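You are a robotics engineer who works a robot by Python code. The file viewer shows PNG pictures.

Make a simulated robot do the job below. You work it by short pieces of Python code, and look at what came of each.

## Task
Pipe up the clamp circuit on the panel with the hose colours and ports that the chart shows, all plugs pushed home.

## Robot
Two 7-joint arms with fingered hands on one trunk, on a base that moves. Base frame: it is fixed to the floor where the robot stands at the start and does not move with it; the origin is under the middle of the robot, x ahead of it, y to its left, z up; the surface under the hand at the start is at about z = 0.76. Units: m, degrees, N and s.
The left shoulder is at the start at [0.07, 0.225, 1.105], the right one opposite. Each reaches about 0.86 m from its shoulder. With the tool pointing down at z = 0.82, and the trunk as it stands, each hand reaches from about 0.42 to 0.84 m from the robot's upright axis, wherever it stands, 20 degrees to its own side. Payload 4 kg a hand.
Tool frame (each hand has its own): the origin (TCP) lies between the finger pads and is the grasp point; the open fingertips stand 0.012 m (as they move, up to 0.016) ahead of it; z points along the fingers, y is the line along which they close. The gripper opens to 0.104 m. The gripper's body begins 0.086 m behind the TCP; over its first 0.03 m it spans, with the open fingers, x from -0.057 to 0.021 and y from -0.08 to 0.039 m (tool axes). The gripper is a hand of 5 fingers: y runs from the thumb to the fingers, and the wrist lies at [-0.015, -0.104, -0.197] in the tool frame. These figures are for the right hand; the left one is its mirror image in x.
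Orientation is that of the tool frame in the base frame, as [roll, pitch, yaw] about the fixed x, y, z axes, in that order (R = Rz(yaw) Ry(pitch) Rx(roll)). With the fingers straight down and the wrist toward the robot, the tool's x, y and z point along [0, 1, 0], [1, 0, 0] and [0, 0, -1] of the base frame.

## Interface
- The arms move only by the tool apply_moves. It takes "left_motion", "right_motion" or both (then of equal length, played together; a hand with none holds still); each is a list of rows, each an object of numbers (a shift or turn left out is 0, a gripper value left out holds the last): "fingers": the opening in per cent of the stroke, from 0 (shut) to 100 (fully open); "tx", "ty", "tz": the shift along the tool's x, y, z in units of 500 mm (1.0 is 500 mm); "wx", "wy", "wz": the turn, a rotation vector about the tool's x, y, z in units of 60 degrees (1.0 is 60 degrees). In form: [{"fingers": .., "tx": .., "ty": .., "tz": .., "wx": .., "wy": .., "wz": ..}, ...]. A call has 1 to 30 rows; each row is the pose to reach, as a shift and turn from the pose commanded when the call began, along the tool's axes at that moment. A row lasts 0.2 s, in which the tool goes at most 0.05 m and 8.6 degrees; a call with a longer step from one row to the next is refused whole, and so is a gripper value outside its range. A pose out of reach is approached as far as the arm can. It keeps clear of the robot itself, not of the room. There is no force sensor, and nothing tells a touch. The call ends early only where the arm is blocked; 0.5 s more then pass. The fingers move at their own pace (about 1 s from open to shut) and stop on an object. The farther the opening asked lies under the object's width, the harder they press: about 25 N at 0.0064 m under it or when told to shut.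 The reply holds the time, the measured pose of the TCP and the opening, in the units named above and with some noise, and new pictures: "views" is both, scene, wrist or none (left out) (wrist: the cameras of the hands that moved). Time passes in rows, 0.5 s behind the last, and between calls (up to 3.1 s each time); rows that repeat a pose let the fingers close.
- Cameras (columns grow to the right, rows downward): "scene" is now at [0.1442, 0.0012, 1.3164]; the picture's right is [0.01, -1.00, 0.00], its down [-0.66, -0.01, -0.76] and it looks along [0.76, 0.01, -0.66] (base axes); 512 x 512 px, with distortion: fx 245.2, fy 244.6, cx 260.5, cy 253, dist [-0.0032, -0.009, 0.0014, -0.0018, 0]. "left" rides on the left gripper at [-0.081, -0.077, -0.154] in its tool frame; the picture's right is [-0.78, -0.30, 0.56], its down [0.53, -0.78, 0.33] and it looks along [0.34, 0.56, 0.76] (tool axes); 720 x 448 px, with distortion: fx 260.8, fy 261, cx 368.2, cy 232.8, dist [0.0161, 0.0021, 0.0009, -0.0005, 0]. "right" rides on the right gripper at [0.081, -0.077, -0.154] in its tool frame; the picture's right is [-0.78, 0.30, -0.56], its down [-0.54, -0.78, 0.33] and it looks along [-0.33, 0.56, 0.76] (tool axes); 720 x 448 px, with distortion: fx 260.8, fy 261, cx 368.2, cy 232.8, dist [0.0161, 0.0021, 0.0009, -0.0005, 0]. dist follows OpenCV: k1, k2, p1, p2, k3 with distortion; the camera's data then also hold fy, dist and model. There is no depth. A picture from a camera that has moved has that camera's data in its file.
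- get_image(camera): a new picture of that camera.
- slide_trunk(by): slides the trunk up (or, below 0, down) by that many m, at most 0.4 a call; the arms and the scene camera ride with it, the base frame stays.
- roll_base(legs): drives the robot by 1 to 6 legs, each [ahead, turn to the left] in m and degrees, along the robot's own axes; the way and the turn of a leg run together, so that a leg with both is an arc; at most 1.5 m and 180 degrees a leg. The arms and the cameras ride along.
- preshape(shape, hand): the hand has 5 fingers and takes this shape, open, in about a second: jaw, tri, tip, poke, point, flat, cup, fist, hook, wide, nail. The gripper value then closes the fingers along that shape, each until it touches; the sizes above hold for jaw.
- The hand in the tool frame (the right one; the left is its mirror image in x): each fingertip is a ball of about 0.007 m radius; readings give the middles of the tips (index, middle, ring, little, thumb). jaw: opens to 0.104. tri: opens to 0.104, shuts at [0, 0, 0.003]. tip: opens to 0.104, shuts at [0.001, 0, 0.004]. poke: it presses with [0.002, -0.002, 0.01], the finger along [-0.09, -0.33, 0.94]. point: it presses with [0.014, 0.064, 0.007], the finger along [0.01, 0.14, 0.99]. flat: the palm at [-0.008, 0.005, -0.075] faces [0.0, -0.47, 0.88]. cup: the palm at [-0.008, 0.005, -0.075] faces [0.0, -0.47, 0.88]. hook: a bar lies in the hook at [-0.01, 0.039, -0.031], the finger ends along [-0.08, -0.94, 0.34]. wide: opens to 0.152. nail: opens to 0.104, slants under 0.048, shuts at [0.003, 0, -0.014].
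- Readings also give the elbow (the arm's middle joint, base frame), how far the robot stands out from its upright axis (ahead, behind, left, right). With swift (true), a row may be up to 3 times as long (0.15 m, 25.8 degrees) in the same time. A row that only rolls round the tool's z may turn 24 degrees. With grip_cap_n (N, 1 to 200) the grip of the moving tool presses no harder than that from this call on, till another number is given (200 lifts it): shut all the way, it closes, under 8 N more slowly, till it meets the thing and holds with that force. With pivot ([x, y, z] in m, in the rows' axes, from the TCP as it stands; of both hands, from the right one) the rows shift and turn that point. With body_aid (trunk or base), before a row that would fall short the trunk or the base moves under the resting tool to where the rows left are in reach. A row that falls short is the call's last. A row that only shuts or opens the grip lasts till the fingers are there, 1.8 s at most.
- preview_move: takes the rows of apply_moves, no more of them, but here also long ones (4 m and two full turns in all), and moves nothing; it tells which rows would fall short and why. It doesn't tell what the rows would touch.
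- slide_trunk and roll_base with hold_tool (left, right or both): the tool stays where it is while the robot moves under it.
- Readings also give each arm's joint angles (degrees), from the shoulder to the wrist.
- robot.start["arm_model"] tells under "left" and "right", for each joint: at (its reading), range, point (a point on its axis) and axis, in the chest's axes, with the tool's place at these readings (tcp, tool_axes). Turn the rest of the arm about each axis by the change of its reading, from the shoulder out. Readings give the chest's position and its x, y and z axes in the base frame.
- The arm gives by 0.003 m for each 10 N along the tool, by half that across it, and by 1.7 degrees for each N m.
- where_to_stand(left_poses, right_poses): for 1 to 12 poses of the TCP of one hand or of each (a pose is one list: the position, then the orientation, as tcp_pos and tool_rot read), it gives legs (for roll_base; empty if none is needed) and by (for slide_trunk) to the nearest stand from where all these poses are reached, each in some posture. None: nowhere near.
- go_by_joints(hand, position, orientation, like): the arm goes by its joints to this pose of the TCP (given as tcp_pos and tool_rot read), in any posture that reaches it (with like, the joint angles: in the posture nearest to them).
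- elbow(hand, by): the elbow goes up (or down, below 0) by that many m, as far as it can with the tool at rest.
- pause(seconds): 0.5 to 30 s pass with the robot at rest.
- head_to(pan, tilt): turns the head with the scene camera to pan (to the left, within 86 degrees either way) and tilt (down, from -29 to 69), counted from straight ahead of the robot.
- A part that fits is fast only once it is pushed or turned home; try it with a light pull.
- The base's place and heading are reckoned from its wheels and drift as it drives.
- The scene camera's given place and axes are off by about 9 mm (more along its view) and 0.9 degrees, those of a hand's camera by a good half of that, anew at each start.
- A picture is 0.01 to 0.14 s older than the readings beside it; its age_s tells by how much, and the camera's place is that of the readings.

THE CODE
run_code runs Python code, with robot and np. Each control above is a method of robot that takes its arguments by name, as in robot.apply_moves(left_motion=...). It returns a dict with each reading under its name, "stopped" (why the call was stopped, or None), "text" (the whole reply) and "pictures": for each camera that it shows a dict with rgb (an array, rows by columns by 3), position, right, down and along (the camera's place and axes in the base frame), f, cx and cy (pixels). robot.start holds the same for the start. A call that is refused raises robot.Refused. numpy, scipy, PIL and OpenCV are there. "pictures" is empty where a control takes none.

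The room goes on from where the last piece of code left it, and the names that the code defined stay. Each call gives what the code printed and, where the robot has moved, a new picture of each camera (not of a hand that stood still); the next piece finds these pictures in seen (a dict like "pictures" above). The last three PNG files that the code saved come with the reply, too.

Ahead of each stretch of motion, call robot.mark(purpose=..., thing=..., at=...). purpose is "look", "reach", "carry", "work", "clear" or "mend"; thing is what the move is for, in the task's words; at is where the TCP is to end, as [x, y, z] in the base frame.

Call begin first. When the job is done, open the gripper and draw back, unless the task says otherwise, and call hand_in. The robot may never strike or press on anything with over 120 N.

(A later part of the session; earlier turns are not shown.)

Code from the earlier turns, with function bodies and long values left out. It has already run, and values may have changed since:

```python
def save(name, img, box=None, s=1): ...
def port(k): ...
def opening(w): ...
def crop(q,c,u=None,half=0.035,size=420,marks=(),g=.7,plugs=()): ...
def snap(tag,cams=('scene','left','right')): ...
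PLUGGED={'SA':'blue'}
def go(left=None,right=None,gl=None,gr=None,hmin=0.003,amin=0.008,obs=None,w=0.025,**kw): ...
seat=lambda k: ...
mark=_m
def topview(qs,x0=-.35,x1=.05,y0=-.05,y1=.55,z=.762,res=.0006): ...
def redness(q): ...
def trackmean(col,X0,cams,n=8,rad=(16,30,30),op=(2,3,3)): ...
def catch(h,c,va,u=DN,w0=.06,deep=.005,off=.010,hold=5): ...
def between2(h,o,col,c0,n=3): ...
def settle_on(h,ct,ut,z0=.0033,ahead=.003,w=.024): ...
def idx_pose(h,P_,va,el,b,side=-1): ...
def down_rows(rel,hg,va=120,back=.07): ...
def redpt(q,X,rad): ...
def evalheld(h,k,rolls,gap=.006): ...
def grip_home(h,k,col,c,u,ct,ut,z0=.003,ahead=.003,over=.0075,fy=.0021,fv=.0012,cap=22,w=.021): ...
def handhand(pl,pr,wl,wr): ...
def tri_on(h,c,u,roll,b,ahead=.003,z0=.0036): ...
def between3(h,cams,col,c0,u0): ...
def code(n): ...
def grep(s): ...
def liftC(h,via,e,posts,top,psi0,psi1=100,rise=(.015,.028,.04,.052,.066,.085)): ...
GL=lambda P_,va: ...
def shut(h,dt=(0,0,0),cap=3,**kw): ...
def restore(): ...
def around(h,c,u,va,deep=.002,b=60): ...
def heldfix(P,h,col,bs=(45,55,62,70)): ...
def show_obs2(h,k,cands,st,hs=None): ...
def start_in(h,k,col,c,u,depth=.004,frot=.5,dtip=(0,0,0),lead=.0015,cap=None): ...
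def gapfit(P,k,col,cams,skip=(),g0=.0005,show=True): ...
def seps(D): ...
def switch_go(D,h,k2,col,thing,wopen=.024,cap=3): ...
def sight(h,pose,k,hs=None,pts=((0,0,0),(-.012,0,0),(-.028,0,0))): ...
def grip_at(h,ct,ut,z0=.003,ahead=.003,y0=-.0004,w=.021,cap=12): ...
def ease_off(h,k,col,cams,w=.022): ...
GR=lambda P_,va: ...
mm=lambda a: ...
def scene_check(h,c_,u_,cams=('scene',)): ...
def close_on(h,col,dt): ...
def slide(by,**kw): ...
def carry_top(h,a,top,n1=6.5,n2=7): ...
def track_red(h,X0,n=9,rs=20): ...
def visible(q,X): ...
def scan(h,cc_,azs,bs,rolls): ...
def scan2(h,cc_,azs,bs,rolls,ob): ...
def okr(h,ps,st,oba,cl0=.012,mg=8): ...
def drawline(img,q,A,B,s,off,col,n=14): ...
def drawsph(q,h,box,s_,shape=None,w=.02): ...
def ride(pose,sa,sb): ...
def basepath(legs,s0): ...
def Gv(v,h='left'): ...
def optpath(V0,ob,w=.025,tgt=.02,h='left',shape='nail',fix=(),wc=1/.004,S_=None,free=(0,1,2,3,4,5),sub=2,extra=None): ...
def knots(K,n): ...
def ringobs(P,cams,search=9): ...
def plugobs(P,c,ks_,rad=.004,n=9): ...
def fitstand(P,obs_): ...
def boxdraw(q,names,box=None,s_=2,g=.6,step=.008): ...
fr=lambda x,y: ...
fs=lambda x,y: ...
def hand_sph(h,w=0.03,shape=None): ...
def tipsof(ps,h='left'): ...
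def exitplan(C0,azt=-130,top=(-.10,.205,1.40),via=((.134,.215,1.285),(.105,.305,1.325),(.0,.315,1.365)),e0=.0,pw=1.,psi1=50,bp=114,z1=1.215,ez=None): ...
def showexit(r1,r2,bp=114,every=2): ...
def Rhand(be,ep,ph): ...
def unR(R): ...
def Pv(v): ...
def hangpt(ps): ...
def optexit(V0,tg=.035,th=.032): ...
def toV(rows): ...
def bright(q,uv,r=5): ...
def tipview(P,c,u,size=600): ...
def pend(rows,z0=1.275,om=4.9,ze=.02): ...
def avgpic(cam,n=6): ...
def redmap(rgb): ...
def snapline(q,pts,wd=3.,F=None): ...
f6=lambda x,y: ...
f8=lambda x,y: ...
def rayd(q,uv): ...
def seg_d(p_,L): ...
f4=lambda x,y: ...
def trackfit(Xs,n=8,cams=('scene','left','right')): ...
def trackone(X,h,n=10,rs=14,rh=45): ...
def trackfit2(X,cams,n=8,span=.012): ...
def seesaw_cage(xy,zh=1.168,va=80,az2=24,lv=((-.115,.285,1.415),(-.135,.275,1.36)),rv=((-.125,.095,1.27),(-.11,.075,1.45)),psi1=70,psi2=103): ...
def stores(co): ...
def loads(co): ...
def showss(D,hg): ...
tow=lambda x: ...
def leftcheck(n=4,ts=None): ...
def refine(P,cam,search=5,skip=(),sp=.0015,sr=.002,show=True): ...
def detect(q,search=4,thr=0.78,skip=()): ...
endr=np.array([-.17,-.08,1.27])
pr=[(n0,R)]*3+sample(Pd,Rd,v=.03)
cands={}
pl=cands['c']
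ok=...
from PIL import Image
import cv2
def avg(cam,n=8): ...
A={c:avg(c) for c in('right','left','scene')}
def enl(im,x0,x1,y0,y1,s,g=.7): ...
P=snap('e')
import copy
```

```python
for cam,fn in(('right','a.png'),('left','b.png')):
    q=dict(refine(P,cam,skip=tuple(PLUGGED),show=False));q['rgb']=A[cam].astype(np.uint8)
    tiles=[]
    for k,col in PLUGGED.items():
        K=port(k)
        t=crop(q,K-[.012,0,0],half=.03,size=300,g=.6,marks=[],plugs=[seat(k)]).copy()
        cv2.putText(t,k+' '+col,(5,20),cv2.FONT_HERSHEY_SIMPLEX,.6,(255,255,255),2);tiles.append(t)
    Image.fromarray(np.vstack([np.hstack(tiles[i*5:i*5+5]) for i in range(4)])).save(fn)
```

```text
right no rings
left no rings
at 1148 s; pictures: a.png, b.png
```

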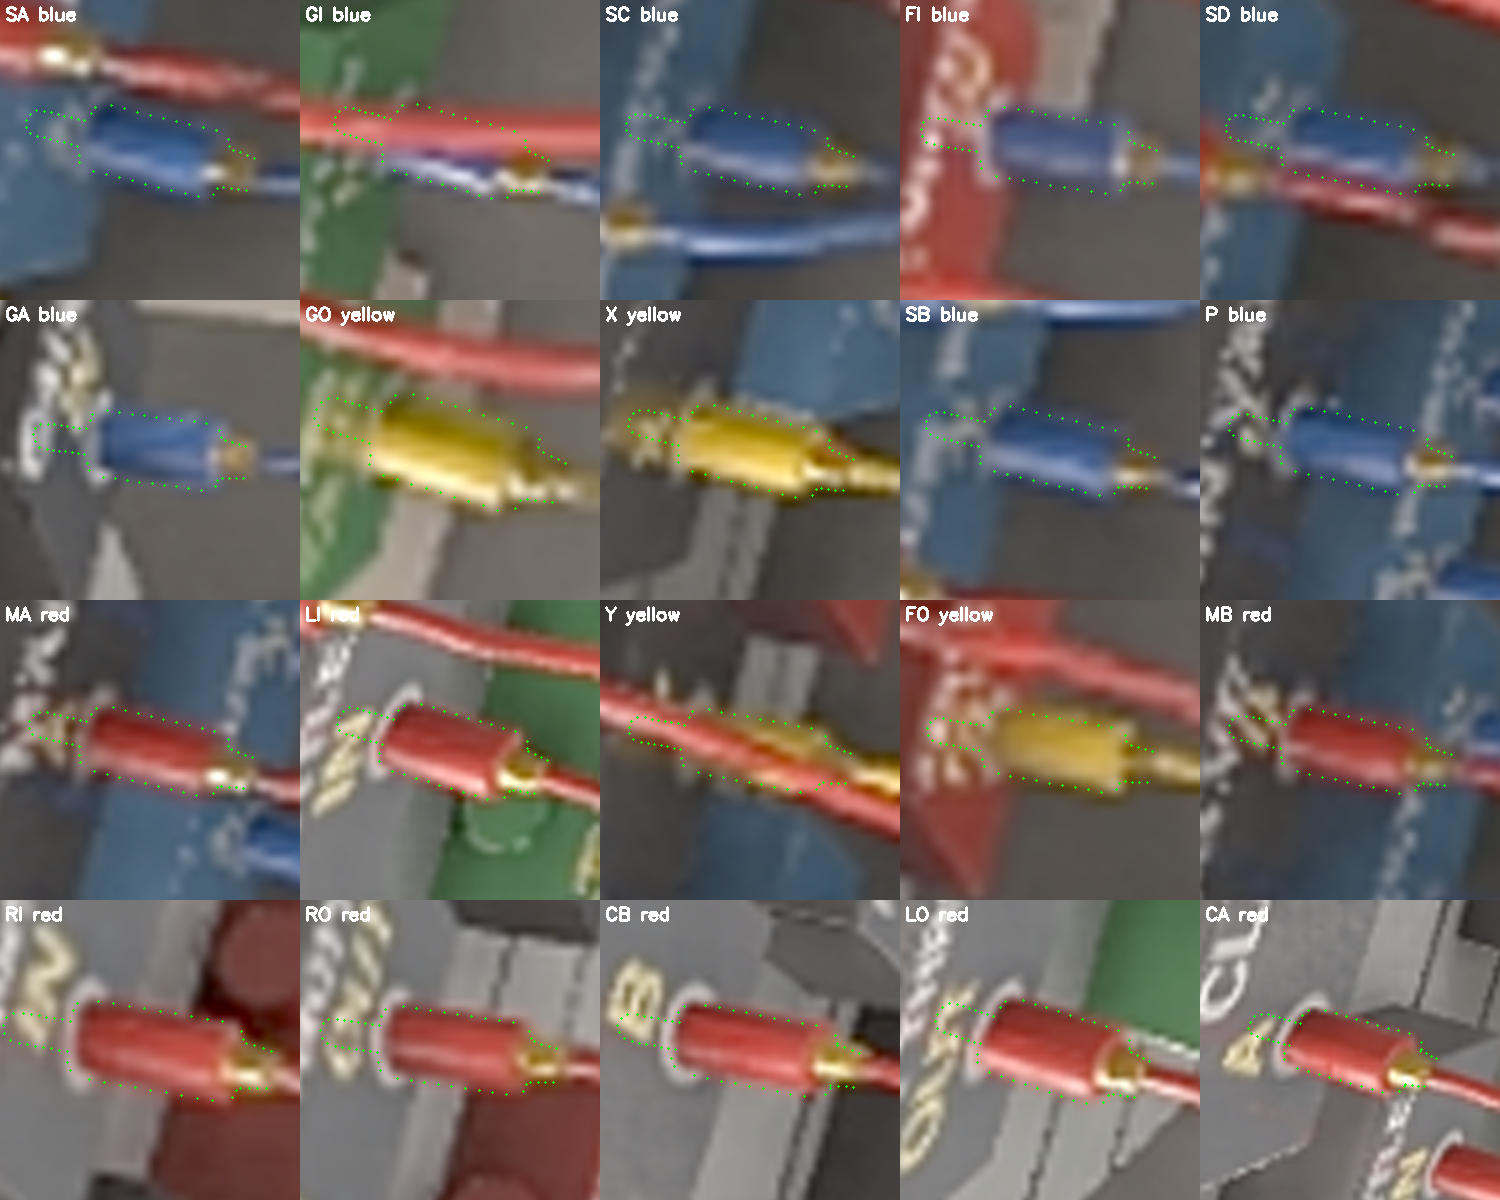

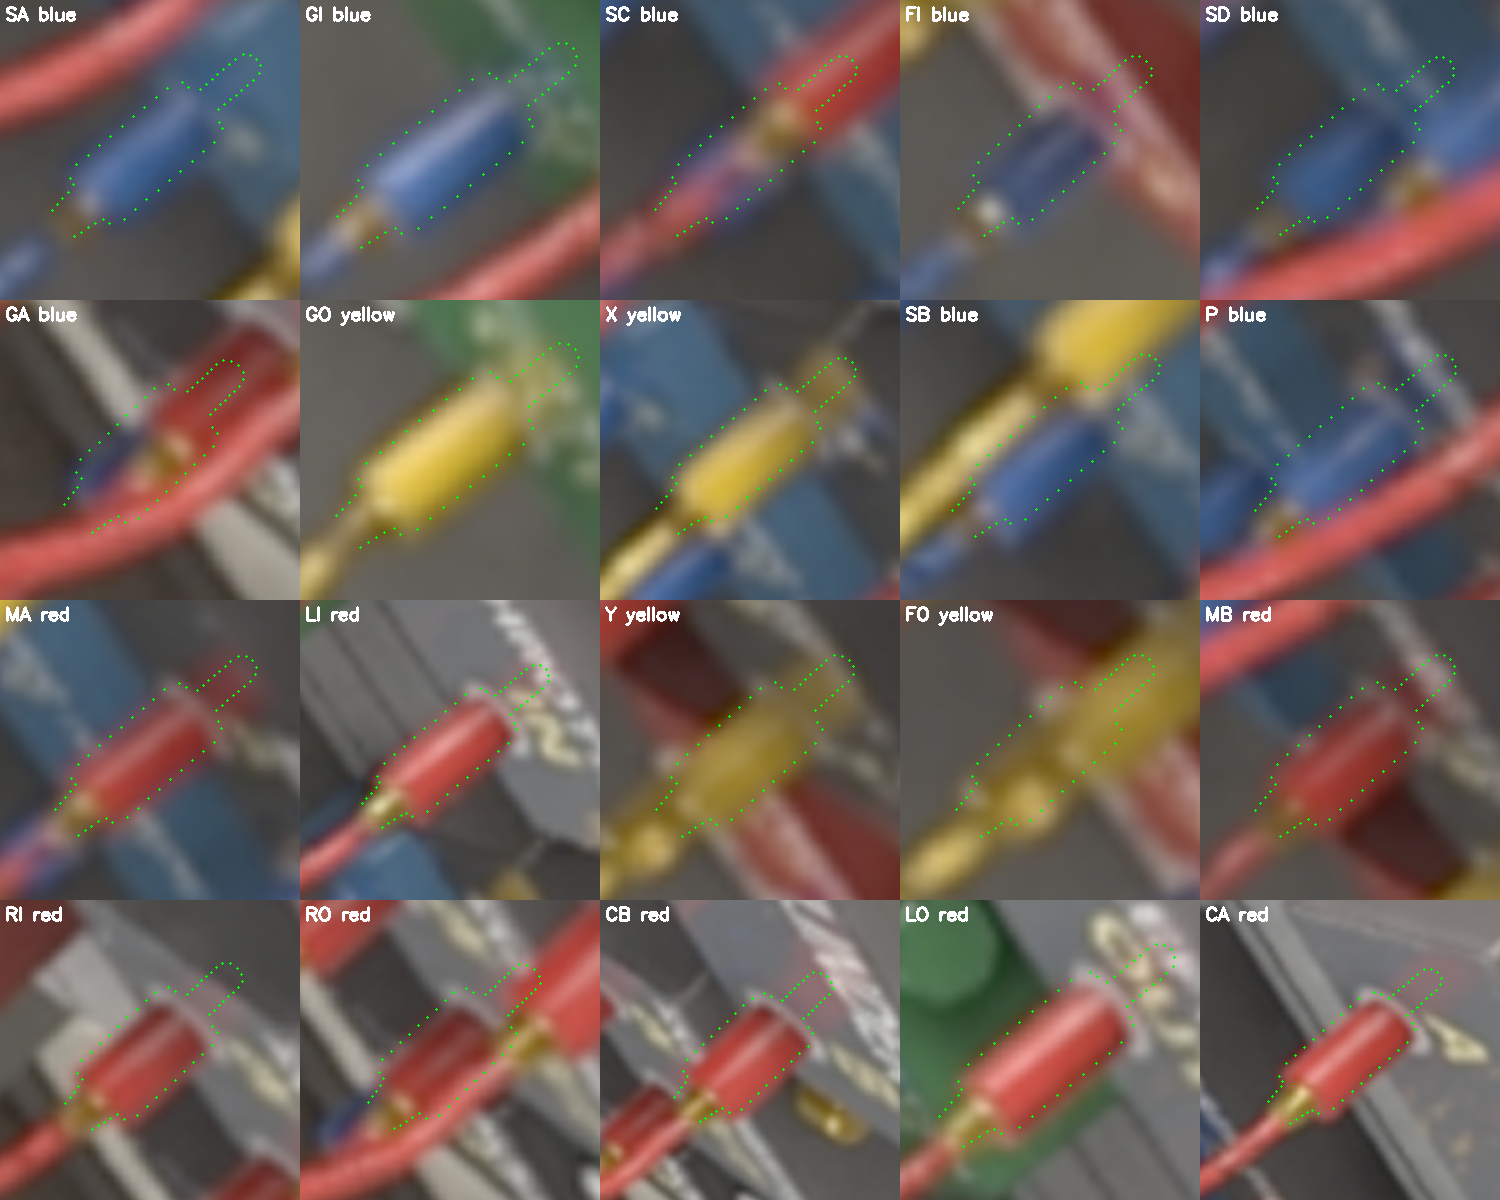

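Request:
hand_in()

```text
Handed in.
```

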